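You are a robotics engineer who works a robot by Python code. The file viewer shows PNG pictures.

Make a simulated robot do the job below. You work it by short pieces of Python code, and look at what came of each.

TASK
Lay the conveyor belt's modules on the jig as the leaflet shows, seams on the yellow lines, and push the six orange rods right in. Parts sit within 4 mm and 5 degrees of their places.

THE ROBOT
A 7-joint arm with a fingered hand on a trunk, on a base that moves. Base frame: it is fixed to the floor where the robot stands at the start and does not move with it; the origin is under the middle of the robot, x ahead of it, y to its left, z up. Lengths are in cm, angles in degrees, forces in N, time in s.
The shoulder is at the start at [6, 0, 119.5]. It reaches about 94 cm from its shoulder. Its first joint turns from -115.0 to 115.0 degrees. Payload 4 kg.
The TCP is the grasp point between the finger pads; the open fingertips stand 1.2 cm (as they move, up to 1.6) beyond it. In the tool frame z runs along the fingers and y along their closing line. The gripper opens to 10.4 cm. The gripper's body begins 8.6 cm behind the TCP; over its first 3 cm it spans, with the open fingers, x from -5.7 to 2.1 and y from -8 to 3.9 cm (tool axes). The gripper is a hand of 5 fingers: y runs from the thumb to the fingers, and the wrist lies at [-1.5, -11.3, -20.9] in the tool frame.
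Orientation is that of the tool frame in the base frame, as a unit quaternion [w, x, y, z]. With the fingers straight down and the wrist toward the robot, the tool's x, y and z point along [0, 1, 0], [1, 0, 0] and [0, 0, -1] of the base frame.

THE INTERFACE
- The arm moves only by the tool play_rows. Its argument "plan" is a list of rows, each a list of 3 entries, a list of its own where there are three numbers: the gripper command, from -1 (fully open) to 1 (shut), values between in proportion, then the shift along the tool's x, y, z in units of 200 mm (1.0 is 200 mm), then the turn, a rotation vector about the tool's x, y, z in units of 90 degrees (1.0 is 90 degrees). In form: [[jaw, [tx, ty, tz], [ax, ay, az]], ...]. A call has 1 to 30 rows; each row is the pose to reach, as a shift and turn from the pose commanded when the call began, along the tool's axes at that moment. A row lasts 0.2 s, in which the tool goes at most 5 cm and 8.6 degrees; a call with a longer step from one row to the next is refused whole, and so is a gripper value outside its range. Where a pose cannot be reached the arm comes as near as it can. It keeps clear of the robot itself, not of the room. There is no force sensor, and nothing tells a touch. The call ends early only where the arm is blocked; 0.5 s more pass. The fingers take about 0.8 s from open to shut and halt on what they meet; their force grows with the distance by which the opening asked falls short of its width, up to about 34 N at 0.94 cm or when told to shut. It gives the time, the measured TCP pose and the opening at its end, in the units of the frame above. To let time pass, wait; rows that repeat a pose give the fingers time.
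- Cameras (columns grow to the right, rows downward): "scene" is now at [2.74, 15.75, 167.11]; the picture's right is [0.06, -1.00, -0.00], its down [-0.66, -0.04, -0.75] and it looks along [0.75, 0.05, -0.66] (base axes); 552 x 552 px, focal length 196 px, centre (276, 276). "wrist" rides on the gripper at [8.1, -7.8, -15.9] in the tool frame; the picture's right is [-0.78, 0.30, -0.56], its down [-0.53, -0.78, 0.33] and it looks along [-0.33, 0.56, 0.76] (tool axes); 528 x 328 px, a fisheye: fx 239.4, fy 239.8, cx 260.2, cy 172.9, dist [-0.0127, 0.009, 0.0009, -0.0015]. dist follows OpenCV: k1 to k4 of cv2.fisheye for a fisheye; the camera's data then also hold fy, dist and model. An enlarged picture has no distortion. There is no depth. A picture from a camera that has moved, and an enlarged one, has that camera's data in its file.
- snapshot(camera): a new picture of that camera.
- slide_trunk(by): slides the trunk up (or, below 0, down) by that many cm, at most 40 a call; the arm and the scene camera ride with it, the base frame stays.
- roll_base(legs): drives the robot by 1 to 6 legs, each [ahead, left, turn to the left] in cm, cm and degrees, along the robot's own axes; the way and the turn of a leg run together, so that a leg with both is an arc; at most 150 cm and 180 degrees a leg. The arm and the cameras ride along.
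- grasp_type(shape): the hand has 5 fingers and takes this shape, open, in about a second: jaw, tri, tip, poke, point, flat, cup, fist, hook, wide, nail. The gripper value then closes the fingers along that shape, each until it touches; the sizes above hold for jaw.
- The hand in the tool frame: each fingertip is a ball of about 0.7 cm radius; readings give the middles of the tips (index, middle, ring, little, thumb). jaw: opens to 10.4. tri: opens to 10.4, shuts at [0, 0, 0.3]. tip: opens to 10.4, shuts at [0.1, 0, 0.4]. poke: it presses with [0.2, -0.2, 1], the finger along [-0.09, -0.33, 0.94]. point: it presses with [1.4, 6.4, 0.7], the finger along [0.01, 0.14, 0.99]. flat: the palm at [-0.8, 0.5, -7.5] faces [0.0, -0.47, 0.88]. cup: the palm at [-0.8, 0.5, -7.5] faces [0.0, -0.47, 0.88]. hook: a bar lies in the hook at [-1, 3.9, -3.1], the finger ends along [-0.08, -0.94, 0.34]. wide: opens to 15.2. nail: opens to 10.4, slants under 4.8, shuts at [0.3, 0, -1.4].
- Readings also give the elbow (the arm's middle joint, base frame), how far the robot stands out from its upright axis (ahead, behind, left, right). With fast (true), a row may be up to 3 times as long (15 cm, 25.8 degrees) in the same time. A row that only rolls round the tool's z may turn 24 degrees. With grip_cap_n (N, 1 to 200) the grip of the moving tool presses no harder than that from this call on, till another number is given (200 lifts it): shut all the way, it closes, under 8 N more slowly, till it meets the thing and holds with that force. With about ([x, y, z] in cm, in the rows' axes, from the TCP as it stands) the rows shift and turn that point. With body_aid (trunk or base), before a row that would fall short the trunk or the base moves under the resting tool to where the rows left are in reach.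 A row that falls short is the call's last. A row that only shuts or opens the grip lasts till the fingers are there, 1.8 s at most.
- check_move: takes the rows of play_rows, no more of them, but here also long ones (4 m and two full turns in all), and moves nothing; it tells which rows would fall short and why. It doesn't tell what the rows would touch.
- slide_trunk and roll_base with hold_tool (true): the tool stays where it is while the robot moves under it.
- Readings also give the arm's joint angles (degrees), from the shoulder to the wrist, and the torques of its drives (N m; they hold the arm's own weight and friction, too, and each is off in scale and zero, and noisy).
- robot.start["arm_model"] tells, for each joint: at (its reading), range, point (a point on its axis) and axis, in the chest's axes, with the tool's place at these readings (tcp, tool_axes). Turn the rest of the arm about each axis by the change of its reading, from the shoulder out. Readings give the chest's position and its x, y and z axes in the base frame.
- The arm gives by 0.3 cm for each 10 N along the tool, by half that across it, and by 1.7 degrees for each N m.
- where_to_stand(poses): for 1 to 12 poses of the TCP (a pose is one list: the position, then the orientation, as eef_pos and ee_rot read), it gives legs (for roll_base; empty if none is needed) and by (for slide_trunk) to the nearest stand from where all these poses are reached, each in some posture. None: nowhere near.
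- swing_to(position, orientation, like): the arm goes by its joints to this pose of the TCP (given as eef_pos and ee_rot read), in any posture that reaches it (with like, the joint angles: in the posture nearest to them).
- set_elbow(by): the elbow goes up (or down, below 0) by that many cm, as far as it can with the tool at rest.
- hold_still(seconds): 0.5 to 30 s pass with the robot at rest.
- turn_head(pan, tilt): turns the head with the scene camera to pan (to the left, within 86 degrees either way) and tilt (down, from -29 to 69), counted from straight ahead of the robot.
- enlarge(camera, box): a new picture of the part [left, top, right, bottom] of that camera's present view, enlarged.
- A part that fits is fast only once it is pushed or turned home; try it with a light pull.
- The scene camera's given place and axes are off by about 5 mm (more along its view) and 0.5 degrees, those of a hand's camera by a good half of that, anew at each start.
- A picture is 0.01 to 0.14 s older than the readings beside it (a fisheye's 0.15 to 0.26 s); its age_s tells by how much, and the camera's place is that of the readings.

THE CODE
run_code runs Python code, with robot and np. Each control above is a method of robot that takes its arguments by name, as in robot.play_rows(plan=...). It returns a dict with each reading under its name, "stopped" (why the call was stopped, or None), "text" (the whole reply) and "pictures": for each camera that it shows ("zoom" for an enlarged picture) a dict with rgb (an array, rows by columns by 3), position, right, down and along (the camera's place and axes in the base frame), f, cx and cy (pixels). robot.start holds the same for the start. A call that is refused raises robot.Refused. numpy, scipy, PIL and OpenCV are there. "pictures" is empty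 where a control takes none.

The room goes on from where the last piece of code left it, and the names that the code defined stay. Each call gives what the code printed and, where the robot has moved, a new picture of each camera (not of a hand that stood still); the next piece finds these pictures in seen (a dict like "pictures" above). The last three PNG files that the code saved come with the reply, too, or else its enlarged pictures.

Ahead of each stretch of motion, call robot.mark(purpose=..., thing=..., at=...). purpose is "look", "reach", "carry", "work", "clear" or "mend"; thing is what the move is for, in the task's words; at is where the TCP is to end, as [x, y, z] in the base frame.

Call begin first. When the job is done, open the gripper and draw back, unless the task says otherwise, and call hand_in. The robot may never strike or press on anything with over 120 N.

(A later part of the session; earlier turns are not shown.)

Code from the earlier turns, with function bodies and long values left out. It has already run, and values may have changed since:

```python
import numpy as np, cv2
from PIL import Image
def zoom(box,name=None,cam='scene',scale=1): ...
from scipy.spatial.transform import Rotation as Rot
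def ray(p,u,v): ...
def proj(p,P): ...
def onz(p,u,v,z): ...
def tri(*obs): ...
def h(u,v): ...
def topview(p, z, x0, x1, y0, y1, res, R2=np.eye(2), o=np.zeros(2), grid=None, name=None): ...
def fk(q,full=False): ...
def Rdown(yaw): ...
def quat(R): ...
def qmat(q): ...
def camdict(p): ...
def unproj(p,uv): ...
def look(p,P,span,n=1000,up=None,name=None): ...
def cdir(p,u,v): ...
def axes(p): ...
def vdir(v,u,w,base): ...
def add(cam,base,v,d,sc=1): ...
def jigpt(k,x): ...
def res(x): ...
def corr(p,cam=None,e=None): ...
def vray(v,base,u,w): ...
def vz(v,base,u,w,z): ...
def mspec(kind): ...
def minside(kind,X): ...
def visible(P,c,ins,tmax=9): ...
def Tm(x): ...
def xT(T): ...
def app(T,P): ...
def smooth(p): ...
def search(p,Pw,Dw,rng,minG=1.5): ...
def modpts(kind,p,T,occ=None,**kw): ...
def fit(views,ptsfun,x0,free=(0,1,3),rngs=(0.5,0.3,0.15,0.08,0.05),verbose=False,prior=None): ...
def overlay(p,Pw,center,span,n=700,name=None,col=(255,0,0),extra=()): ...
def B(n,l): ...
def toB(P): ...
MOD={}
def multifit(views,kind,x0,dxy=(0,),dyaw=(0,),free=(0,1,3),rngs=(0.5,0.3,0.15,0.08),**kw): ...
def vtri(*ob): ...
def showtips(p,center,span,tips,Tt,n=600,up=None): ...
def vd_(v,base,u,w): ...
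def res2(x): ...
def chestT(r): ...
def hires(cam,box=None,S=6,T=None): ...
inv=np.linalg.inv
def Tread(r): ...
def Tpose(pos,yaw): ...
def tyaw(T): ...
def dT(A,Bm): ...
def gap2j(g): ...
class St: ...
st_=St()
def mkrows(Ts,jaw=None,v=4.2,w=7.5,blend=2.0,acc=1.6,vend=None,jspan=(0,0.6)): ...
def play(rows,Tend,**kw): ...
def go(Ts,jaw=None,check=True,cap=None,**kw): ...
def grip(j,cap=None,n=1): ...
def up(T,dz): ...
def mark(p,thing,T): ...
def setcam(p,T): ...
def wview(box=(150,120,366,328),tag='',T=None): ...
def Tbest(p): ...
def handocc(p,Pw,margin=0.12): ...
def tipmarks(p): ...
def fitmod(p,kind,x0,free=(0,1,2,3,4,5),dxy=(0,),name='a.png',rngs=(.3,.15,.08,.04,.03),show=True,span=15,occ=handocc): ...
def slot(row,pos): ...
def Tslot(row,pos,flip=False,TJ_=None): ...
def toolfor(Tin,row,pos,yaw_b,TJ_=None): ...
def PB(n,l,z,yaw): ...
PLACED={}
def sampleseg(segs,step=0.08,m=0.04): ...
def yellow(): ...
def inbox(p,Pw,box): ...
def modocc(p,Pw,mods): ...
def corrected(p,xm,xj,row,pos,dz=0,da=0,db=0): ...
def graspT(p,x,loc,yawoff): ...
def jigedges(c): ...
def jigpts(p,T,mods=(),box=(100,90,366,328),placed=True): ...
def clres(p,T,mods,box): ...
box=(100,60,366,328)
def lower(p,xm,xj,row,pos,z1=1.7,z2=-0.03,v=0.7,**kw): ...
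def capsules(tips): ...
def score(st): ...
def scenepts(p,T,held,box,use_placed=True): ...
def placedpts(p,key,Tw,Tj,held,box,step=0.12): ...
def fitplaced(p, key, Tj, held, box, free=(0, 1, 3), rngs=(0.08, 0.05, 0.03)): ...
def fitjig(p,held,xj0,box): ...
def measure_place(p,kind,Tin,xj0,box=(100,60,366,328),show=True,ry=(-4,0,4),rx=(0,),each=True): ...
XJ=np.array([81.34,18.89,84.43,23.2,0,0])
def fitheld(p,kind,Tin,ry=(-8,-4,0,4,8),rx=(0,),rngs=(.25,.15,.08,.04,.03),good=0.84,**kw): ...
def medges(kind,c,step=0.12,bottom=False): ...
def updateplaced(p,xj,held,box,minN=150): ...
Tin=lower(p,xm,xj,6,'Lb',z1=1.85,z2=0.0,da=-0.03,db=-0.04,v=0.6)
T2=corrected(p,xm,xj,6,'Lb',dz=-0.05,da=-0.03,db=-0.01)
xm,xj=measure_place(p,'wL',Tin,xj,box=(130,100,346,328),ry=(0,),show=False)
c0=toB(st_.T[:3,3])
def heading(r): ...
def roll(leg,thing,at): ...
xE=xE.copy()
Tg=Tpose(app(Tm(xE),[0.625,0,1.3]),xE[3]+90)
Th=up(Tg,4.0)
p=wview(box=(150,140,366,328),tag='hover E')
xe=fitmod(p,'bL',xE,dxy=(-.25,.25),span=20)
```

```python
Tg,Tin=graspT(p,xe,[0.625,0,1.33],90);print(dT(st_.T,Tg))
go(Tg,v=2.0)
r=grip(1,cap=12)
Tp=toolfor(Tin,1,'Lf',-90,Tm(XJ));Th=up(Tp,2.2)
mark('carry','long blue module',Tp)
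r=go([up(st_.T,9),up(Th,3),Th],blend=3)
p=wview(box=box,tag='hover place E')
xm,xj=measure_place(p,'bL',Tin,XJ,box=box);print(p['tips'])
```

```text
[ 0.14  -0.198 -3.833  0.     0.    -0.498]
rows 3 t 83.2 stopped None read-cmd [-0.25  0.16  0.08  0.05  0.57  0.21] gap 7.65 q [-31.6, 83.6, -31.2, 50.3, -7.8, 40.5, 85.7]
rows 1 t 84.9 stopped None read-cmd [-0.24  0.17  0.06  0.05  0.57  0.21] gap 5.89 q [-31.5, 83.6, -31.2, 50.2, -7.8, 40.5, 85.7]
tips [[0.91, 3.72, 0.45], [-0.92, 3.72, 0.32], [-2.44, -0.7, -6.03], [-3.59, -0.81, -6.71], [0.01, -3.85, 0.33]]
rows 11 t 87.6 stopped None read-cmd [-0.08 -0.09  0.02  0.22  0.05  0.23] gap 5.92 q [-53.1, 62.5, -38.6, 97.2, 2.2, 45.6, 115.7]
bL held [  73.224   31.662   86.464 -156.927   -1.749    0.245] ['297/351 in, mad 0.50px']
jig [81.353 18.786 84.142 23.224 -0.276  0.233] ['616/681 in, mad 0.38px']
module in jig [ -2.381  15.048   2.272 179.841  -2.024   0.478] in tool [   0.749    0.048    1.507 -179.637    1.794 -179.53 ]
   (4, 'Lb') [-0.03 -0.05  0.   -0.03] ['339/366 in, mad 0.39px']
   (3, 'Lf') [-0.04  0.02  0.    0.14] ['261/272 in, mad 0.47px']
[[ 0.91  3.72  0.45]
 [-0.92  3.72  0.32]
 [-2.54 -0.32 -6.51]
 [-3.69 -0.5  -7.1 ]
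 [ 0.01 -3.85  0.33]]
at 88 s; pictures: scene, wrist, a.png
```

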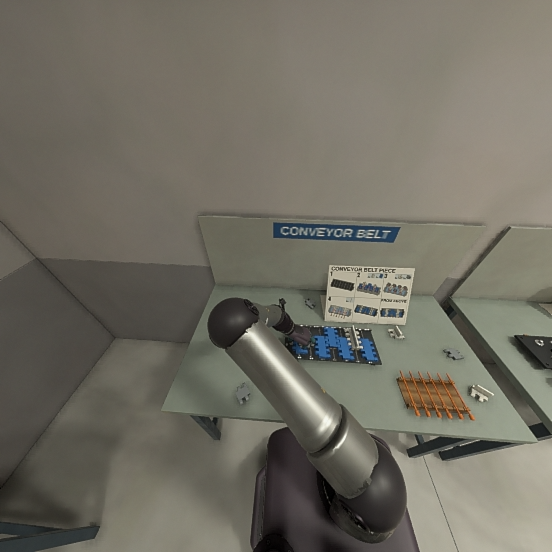

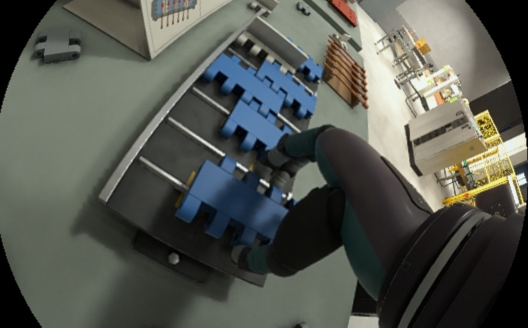

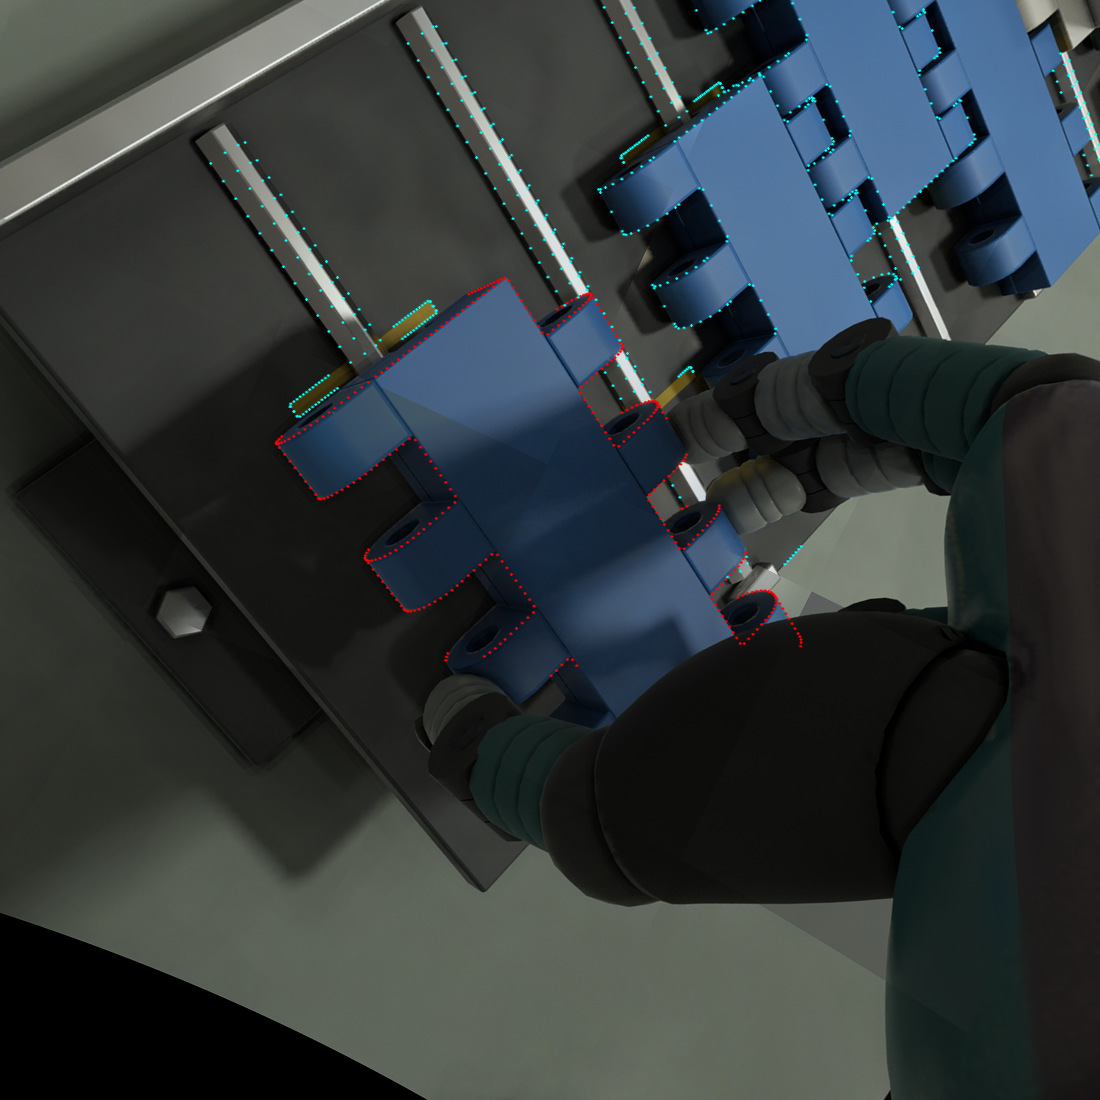

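```python
Tin=lower(p,xm,xj,1,'Lf',z1=1.5,z2=-0.08,da=-0.03,db=0.0)
p=wview(box=box,tag='down E')
xm,xj=measure_place(p,'bL',Tin,xj,box=box,ry=(-2,0,2))
```

```text
corr [-0.153 -0.132 -2.379  1.228 -1.678  0.152]
rows 4 t 88.8 stopped None read-cmd [ 0.1  -0.04  0.14 -0.14  0.38  0.08] gap 5.91 q [-53.4, 65.2, -38.0, 97.8, 3.3, 41.7, 117.7]
bL held [  73.197   31.577   84.17  -156.926   -0.239   -0.313] ['305/353 in, mad 0.46px']
jig [81.467 18.812 84.002 23.23  -0.187  0.136] ['653/715 in, mad 0.42px']
module in jig [ -2.564  14.992   0.141 179.843  -0.426  -0.176] in tool [   0.749    0.045    1.502 -179.636    1.858 -179.819]
   (4, 'Lb') [-0.03 -0.06  0.    0.02] ['286/296 in, mad 0.36px']
   (5, 'Lf') [-0.1  -0.07  0.   -0.03] ['316/337 in, mad 0.48px']
   (3, 'Lf') [-0.04  0.02  0.    0.12] ['262/280 in, mad 0.54px']
at 89 s; pictures: scene, wrist, a.png
```

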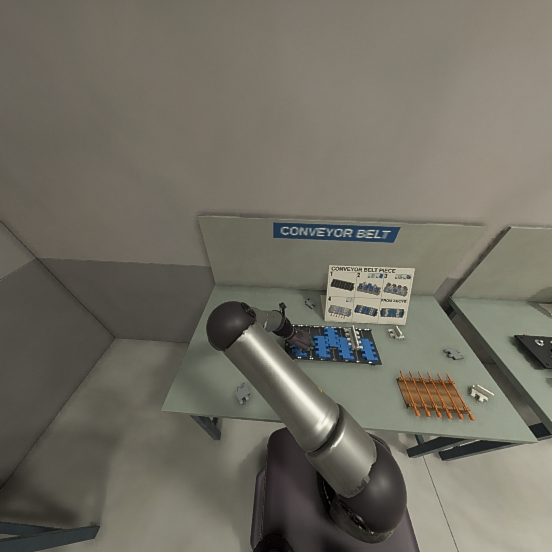

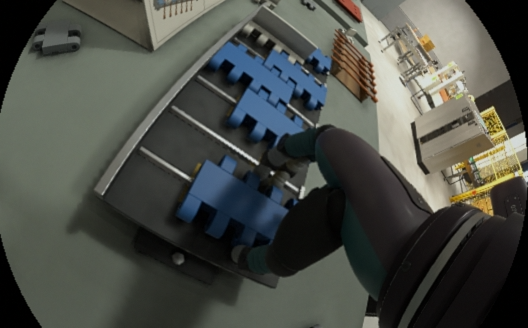

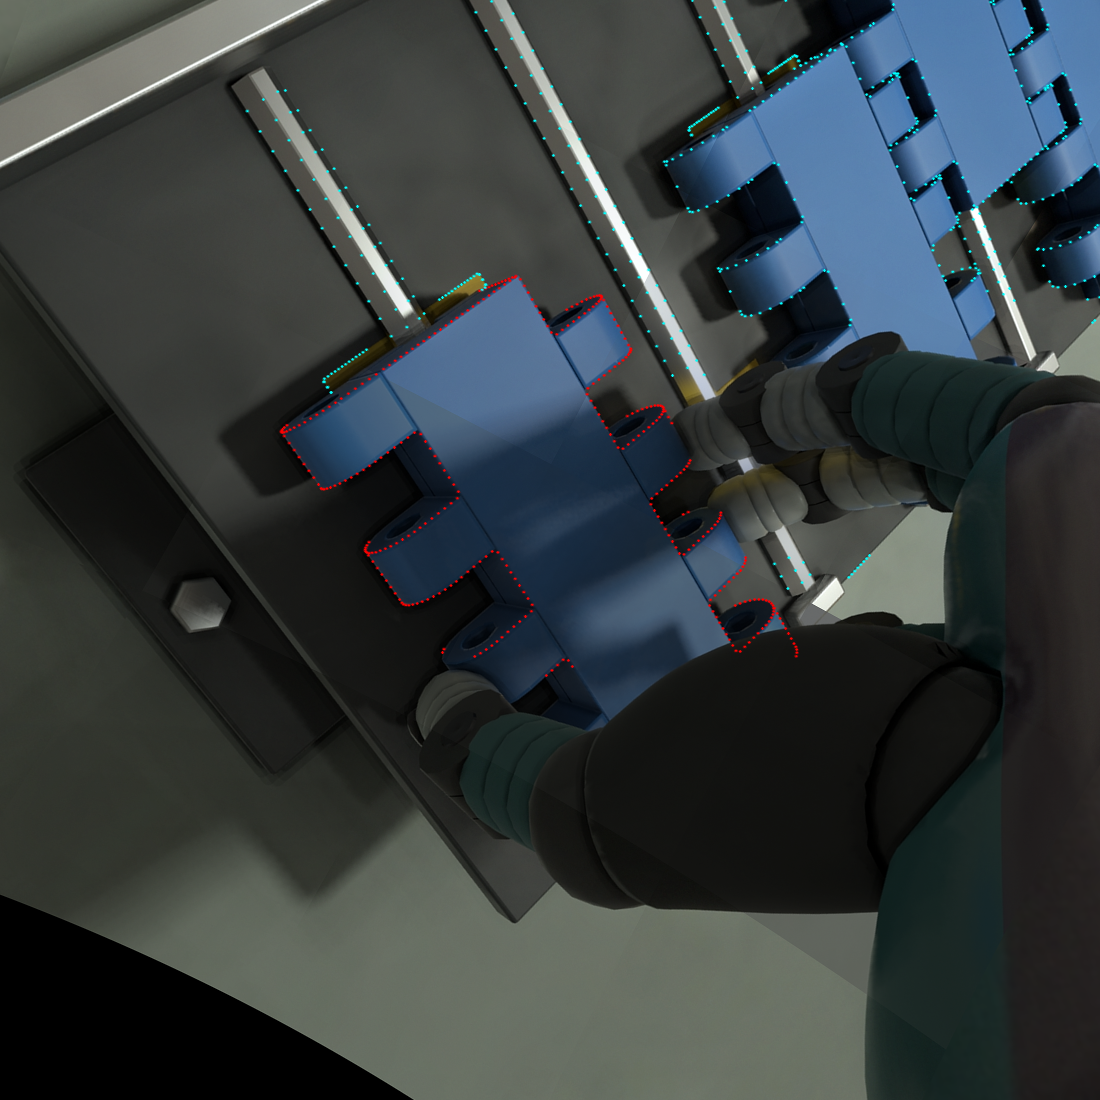

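```python
PLACED[(1,'Lf')]=('bL',Tm([-2.56,14.99,0,-0.1]))
XJ=np.array([81.38,18.85,84.2,23.22,0,0])
mark('clear','long blue module',up(st_.T,4))
grip(gap2j(7.15))
kind,xF=MOD['F'];xF=xF.copy();xF[2]=79.92;xF[:2]+=B(-0.3,-0.1)
Tg=Tpose(app(Tm(xF),[0,0,3.65]),xF[3]-90);Th=up(Tg,3.2)
mark('reach','long white module',Tg)
go([up(st_.T,5),up(Th,3.5),Th],jaw=gap2j(3.6),blend=3,jspan=(0.3,0.8))
p=wview(box=(130,120,346,328),tag='hover F')
xf=fitmod(p,'wL',xF,dxy=(-.25,0,.25),span=20)
print('in tool',xT(inv(p['Tt'])@Tm(xf)),p['tips'])
```

```text
rows 1 t 90.2 stopped None read-cmd [-0.11 -0.05  0.14 -0.37  0.33  0.08] gap 7.17 q [-53.4, 65.4, -38.0, 97.6, 3.4, 41.9, 117.8]
tips [[0.92, 4.17, 0.39], [-0.79, 4.26, 0.3], [-2.53, -0.76, -5.68], [-3.68, -0.76, -6.31], [-0.08, -4.37, 0.39]]
rows 8 t 92.5 stopped None read-cmd [-0.08 -0.07  0.1   0.22  0.07  0.06] gap 3.39 q [-65.7, 66.2, -34.6, 85.7, 1.8, 55.2, 122.6]
wL fit [64.306 45.081 79.879 33.194 -0.087  0.475] ['474/574 in, mad 0.57px']
in tool [   0.196   -0.071    6.942    0.522    0.022 -179.745] [[ 0.88  2.23  0.38]
 [-0.96  2.27  0.27]
 [-2.49 -0.72 -5.64]
 [-3.57 -0.81 -6.32]
 [ 0.06 -2.19  0.22]]
at 92 s; pictures: scene, wrist, a.png
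```

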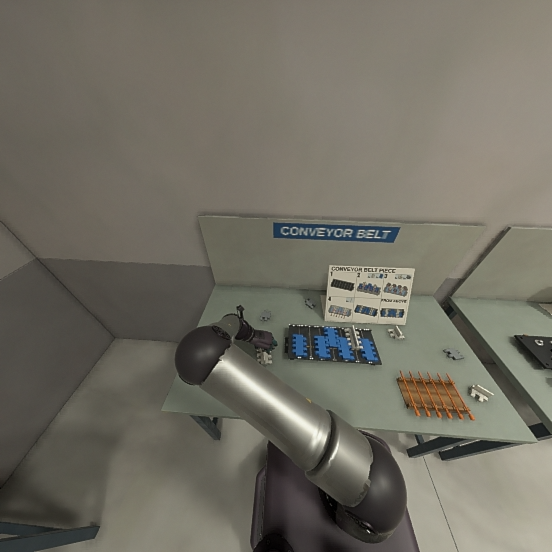

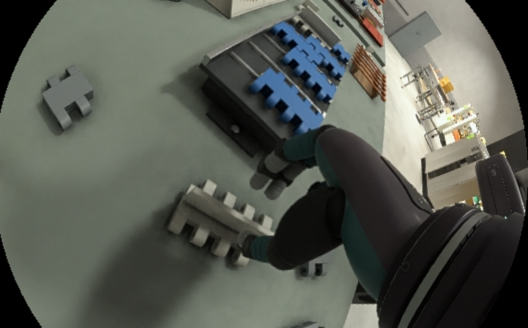

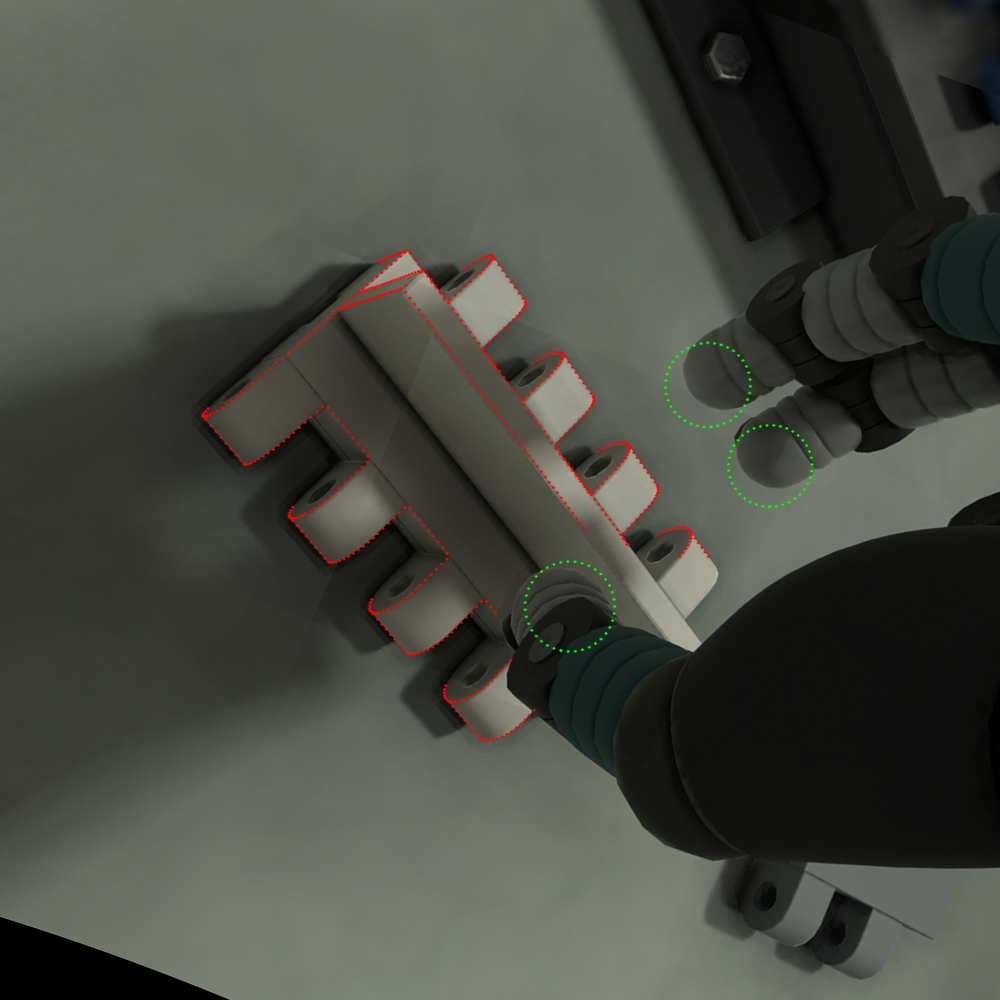

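```python
S2=hires('scene',[250,280,400,370]);S2c=corr(S2)
look(S2c,np.r_[B(92,-8),84],55,1200,name='b.png')
for k in 'LM':
    kind,x_=MOD[k];x_=x_.copy();x_[2]=79.9;x_[:2]+=B(-.3,-.1)
    x_,s_=multifit([S2c],kind,x_,dxy=(-.2,.2),rngs=(.3,.15,.08));print(k,toB(x_[:3]),x_[3]-23.4,s_);MOD[k]=(kind,x_)
Tg,Tin=graspT(p,xf,[0,0,3.6],-90);print(dT(st_.T,Tg))
go(Tg,v=2.0,jaw=gap2j(2.4),jspan=(0,1))
r=grip(1,cap=14)
Tin=Tm([0,-0.05,3.57,1.0,0.5,-179])
Tp=toolfor(Tin,2,'Lb',-90,Tm(XJ));Th=up(Tp,2.3)
mark('carry','long white module',Tp)
r=go([up(st_.T,9.5),up(Th,3),Th],blend=3)
p=wview(box=box,tag='hover place F')
xm,xj=measure_place(p,'wL',Tin,XJ,box=box,ry=(-2,2),rx=(-3,0,3));print(p['tips'])
```

```text
L [98.394 17.384 79.9  ] 85.38190730414391 ['271/288 in, mad 0.20px']
M [109.056  -7.414  79.9  ] -43.78093373863264 ['276/302 in, mad 0.21px']
[ 0.116  0.195 -3.341  0.     0.    -0.495]
rows 3 t 93.7 stopped None read-cmd [-0.06  0.03  0.07  0.11  0.03  0.19] gap 2.19 q [-64.7, 70.7, -33.4, 82.9, 3.0, 53.9, 124.0]
rows 1 t 95.6 stopped None read-cmd [-0.08  0.02  0.04  0.11  0.03  0.19] gap 0.28 q [-64.7, 70.7, -33.4, 82.9, 3.0, 53.9, 124.0]
tips [[0.77, 0.71, 0.46], [-0.81, 0.69, 0.4], [-2.5, -0.68, -6.09], [-3.55, -0.8, -6.73], [0.05, -0.97, 0.3]]
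rows 11 t 98.5 stopped None read-cmd [-0.07  0.02 -0.02 -0.12  0.26  0.27] gap 0.21 q [-44.3, 63.3, -40.4, 90.0, -0.1, 47.7, 108.1]
wL held [79.707 29.086 86.509 23.168  1.957  0.88 ] ['392/427 in, mad 0.52px']
jig [81.377 18.892 84.395 23.122 -0.315  0.221] ['476/548 in, mad 0.44px']
module in jig [ 2.479 10.039  2.061  0.037  2.273  0.659] in tool [   0.044   -0.093    3.55     1.29    -1.177 -178.103]
   (4, 'Lb') [-0.03 -0.05  0.   -0.07] ['289/305 in, mad 0.51px']
   (1, 'Lf') [-0.05  0.01  0.    0.09] ['354/372 in, mad 0.48px']
[[ 0.93  0.73  0.36]
 [-0.81  0.69  0.4 ]
 [-2.59 -0.45 -6.6 ]
 [-3.69 -0.47 -7.03]
 [ 0.05 -0.97  0.3 ]]
at 98 s; pictures: scene, wrist, b.png, a.png
```

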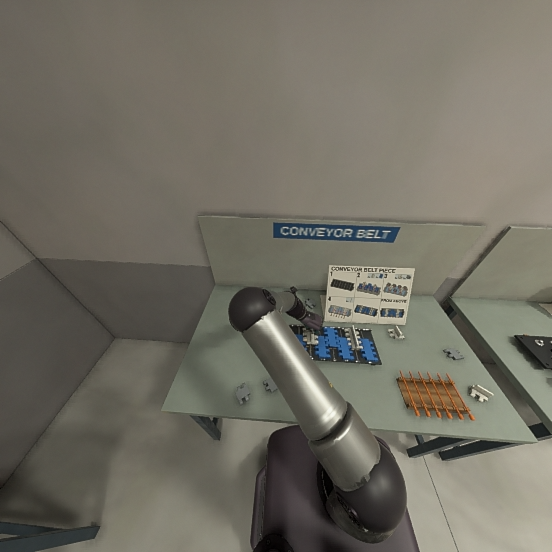

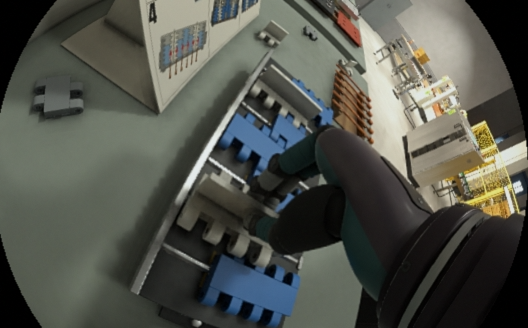

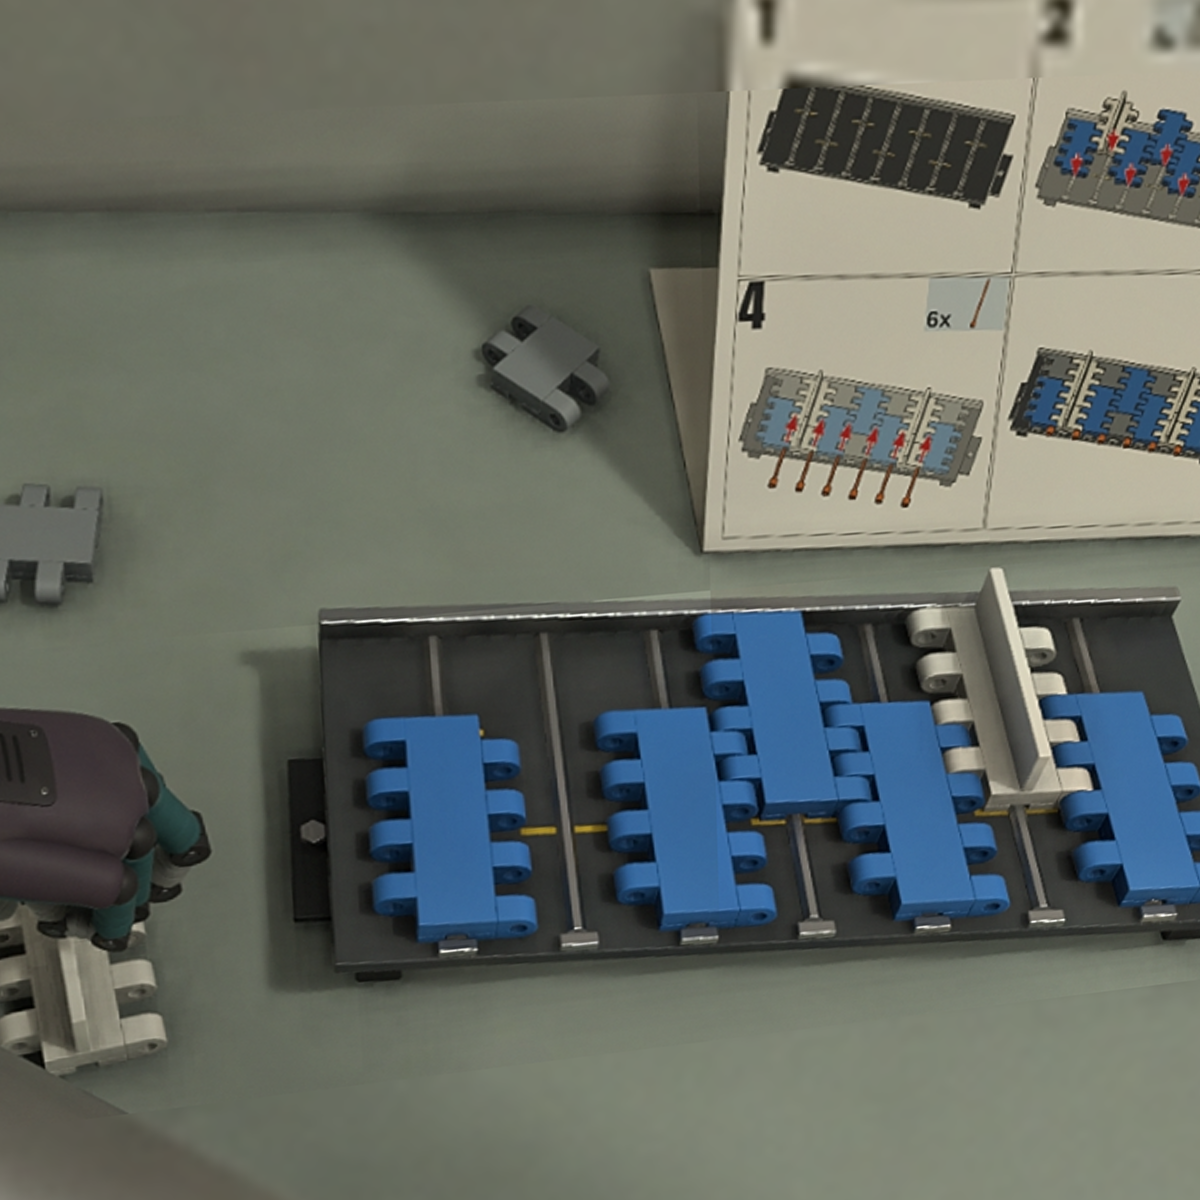

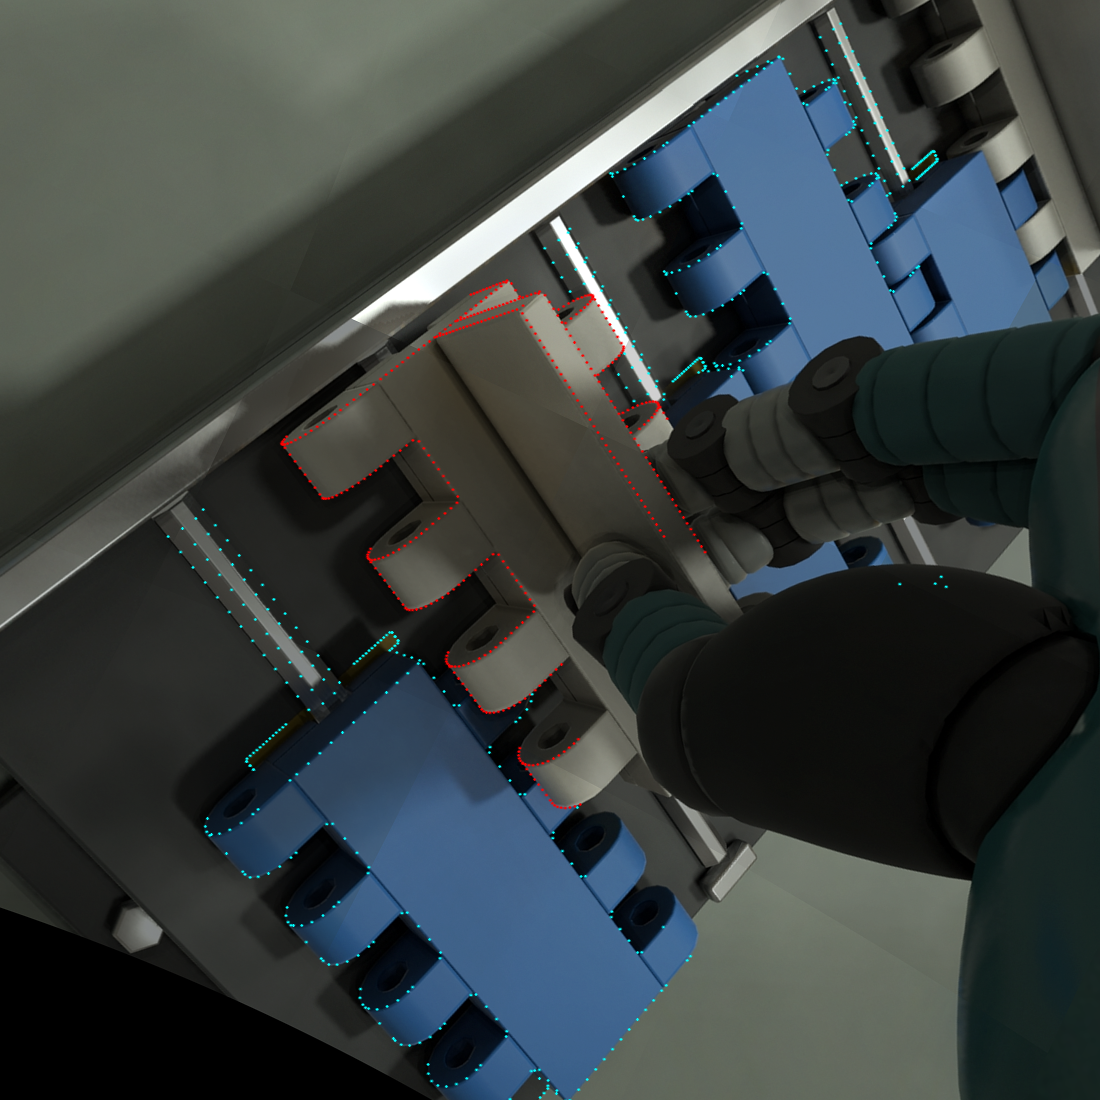

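```python
updateplaced(p,xj,[('wL',Tm(xm))],box)
Tin=lower(p,xm,xj,2,'Lb',z1=1.85,z2=-0.1,da=-0.04,db=0.0,v=0.6)
p=wview(box=box,tag='down F')
xm,xj=measure_place(p,'wL',Tin,xj,box=box,ry=(-2,0,2))
```

```text
corr [-0.13  -0.043 -2.165  0.277 -2.349 -0.04 ]
rows 5 t 99.8 stopped None read-cmd [-0.04 -0.01  0.03 -0.04  0.34  0.33] gap 0.21 q [-45.4, 66.1, -40.5, 90.9, 0.6, 43.9, 110.9]
wL held [79.726 29.052 84.372 23.168 -0.235  0.359] ['362/427 in, mad 0.56px']
jig [81.441 18.785 84.041 23.25  -0.317  0.16 ] ['450/580 in, mad 0.46px']
module in jig [ 2.478 10.111  0.289 -0.082  0.082  0.199] in tool [   0.038   -0.095    3.551    1.304   -1.214 -178.078]
   (4, 'Lb') [-0.02 -0.04  0.   -0.18] ['287/298 in, mad 0.54px']
   (5, 'Lf') [-0.1  -0.05  0.   -0.  ] ['129/131 in, mad 0.31px']
   (1, 'Lf') [ 0.01  0.02  0.   -0.01] ['303/330 in, mad 0.69px']
at 100 s; pictures: scene, wrist, a.png
```

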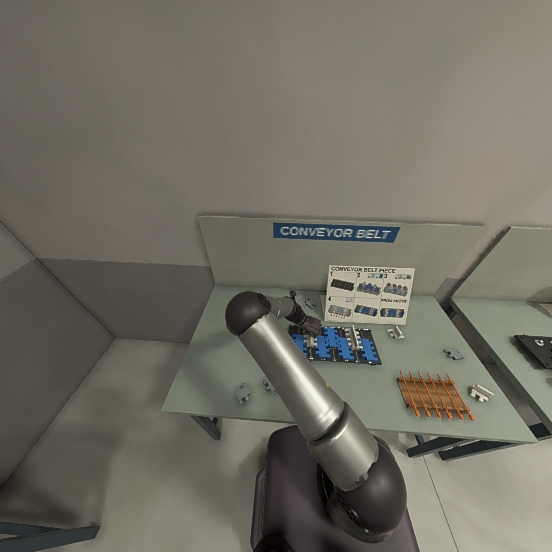

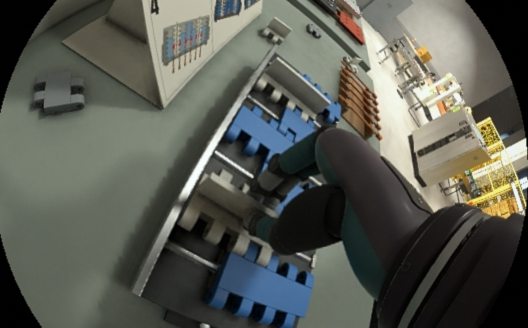

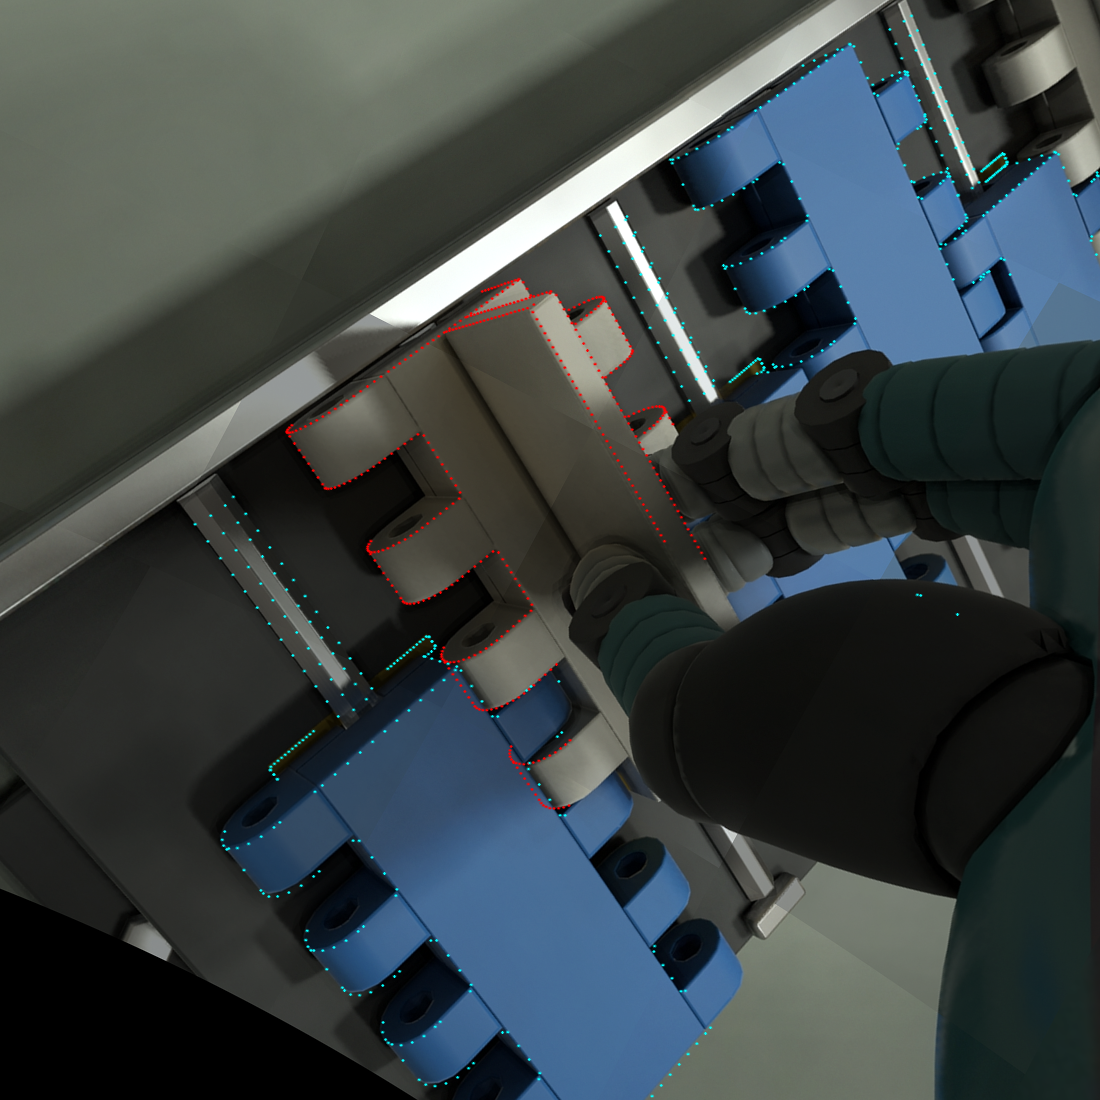

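```python
def fitjig(p,held,xj0,box,n=5):
    # points chosen once, then several starts along the line of sight
    P,D=scenepts(p,Tm(xj0),held,box);f=lambda p,T:(P,D);best=None
    d=np.array(p['along']) if 'Tt' not in p else p['Tt'][:3,3]-p['position'];d=d/np.linalg.norm(d)
    for dd in np.linspace(-.4,.4,n):
        x0=np.array(xj0,float);x0[:3]+=d*dd
        x_,s_=fit([p],f,x0,free=(0,1,3),rngs=(.25,.14))
        x_,s_=fit([p],f,x_,free=range(6),rngs=(.12,.08,.06,.04,.03))
        if best is None or score(s_)>best[0]: best=(score(s_),x_)
    xj,s_=fit([p],lambda p,T:scenepts(p,T,held,box),best[1],free=range(6),rngs=(.05,.03));print('jig',xj,s_);return xj
xm,xj=measure_place(p,'wL',Tin,np.array([81.38,18.87,84.3,23.2,-.3,.2]),box=box,ry=(0,))
```

```text
wL held [79.725 29.052 84.373 23.168 -0.235  0.363] ['360/427 in, mad 0.56px']
jig [81.445 18.788 84.029 23.131 -0.33   0.059] ['548/579 in, mad 0.43px']
module in jig [ 2.453 10.115  0.319  0.037  0.095  0.305] in tool [   0.038   -0.096    3.551    1.304   -1.214 -178.073]
   (4, 'Lb') [-0.03 -0.05  0.   -0.05] ['287/298 in, mad 0.56px']
   (5, 'Lf') [-0.09 -0.06  0.    0.15] ['128/130 in, mad 0.34px']
   (1, 'Lf') [-0.05  0.02  0.    0.12] ['312/333 in, mad 0.55px']
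at 100 s; pictures: a.png
```

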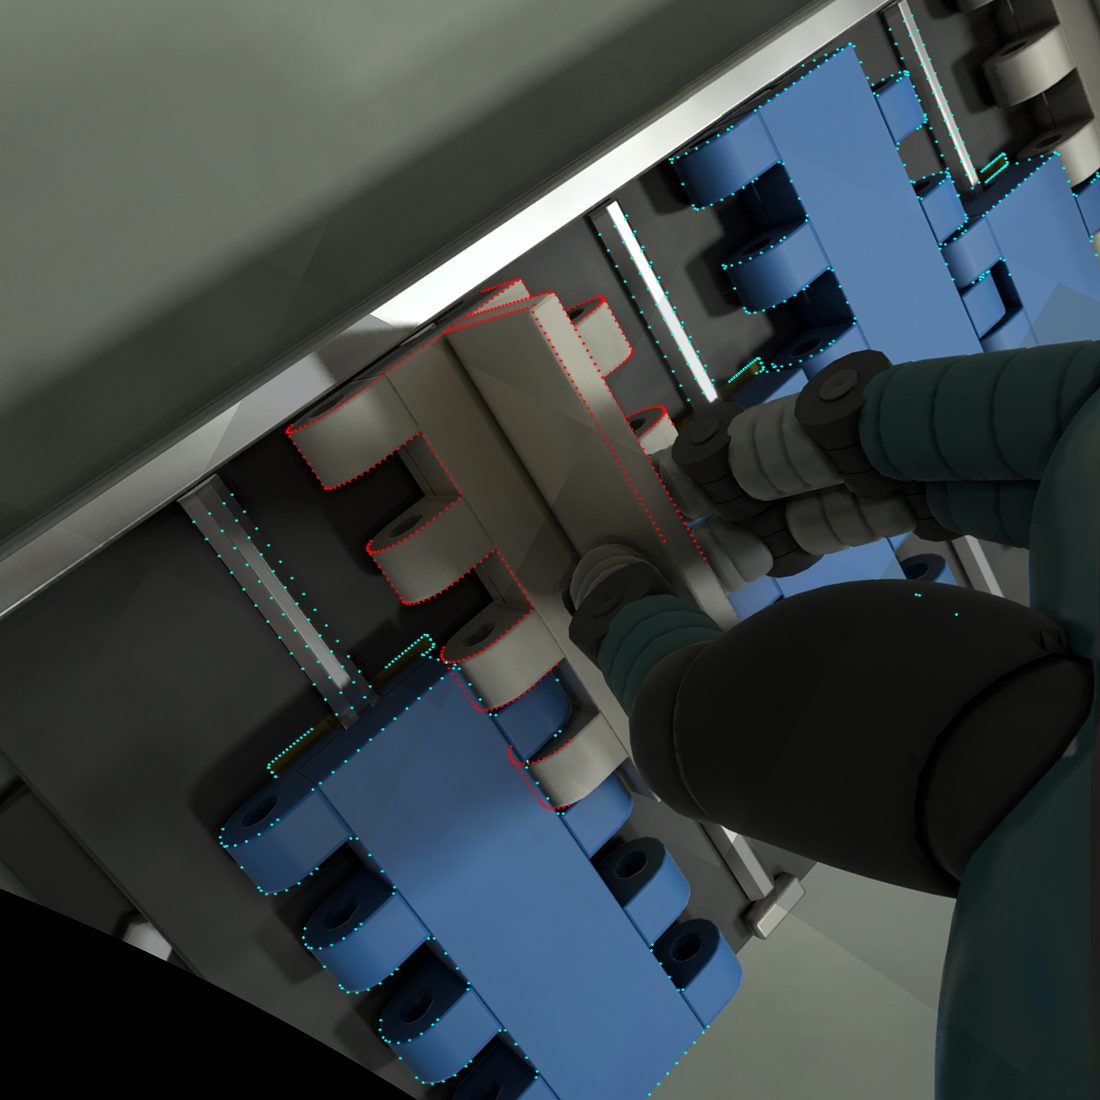

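```python
T2=corrected(p,xm,xj,2,'Lb',dz=-0.02,da=-0.04,db=0.0);print(dT(st_.T,T2))
go(T2,v=0.25,vend=0.25)
p=wview(box=box,tag='down F2')
xm,xj=measure_place(p,'wL',Tin,xj,box=box,ry=(0,))
```

```text
[ 0.043 -0.087 -0.339 -0.244 -0.206 -0.04 ]
rows 2 t 100.4 stopped None read-cmd [-0.2   0.07  0.41  0.36  0.35  0.37] gap 0.24 q [-45.4, 66.2, -40.5, 90.8, 0.7, 43.8, 111.0]
wL held [79.681 29.003 84.279 23.032 -0.194  0.392] ['365/426 in, mad 0.57px']
jig [81.387 18.807 84.255 23.136 -0.527  0.133] ['530/555 in, mad 0.38px']
module in jig [ 2.438 10.046 -0.022 -0.106  0.333  0.258] in tool [   0.019   -0.092    3.495    1.437   -1.505 -178.117]
   (4, 'Lb') [-0.03 -0.05  0.   -0.03] ['279/291 in, mad 0.54px']
   (5, 'Lf') [-0.09 -0.06  0.    0.08] ['129/132 in, mad 0.39px']
   (1, 'Lf') [-0.05  0.02  0.    0.11] ['309/327 in, mad 0.51px']
at 100 s; pictures: scene, wrist, a.png
```

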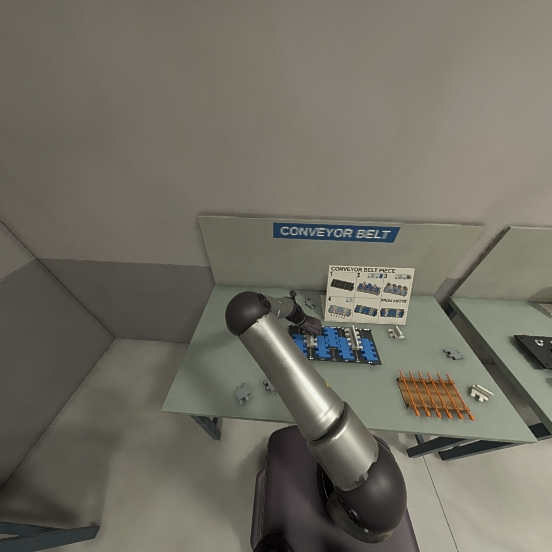

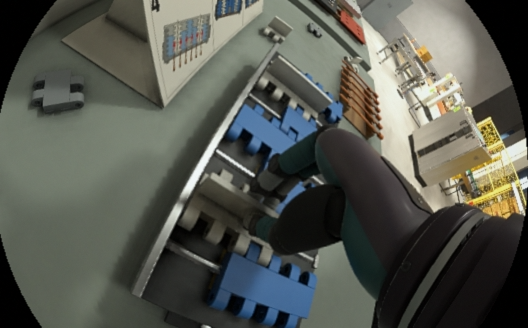

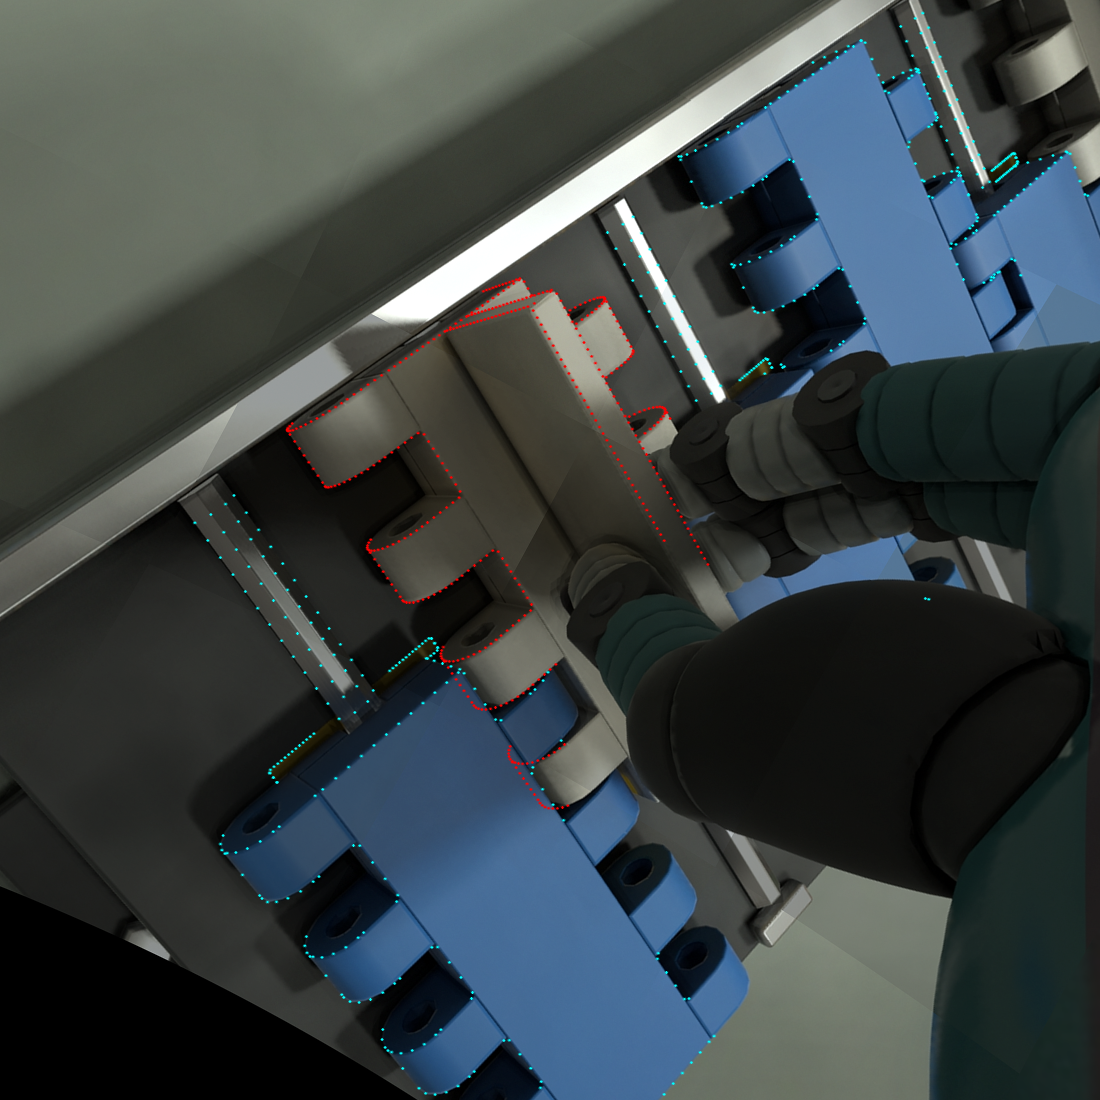

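```python
updateplaced(p,xj,[('wL',Tm(xm))],box)
PLACED[(2,'Lb')]=('wL',Tm([2.45,10.04,0,0]))
XJ=np.array([81.38,18.85,84.25,23.18,0,0])
mark('clear','long white module',up(st_.T,5))
grip(gap2j(2.2))
kind,xM=MOD['M'];xM=xM.copy();xM[2]=79.92
Tg=Tpose(app(Tm(xM),[0,0,1.58]),xM[3]);Th=up(Tg,3.3)
mark('reach','short grey module',Tg)
go([up(st_.T,4.5),PB(101,-1,92.5,-58),PB(108.3,-4.5,87.5,-44),Th],jaw=gap2j(6.4),blend=2.5,jspan=(0.25,0.7))
p=wview(box=(150,140,366,328),tag='hover M')
xs=fitmod(p,'gS',xM,dxy=(-.25,0,.25),span=14)
print('in tool',xT(inv(p['Tt'])@Tm(xs)),p['tips'])
Image.fromarray(zoom([280,270,350,340])['rgb']).resize((900,900)).save('b.png')
```

```text
rows 1 t 102.0 stopped None read-cmd [-0.12  0.06  0.04 -0.11  0.36  0.36] gap 2.43 q [-45.7, 66.9, -40.6, 90.6, 0.6, 43.8, 111.5]
tips [[0.92, 1.81, 0.48], [-0.95, 1.89, 0.34], [-2.47, -0.68, -5.66], [-3.56, -0.9, -6.2], [0.0, -1.87, 0.3]]
rows 11 t 104.8 stopped None read-cmd [-0.18  0.17 -0.19  0.03  0.16 -0.08] gap 6.16 q [-15.7, 82.0, -26.4, 43.8, -9.3, 35.7, 67.4]
gS fit [103.079  36.42   79.841 -20.343   0.438   0.674] ['203/222 in, mad 0.33px']
in tool [  -0.112    0.204    4.863   89.886   -0.278 -179.297] [[ 0.92  3.96  0.48]
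 [-0.87  3.92  0.3 ]
 [-2.48 -0.72 -5.47]
 [-3.59 -0.85 -6.19]
 [ 0.05 -4.01  0.33]]
at 105 s; pictures: scene, wrist, a.png, b.png
```

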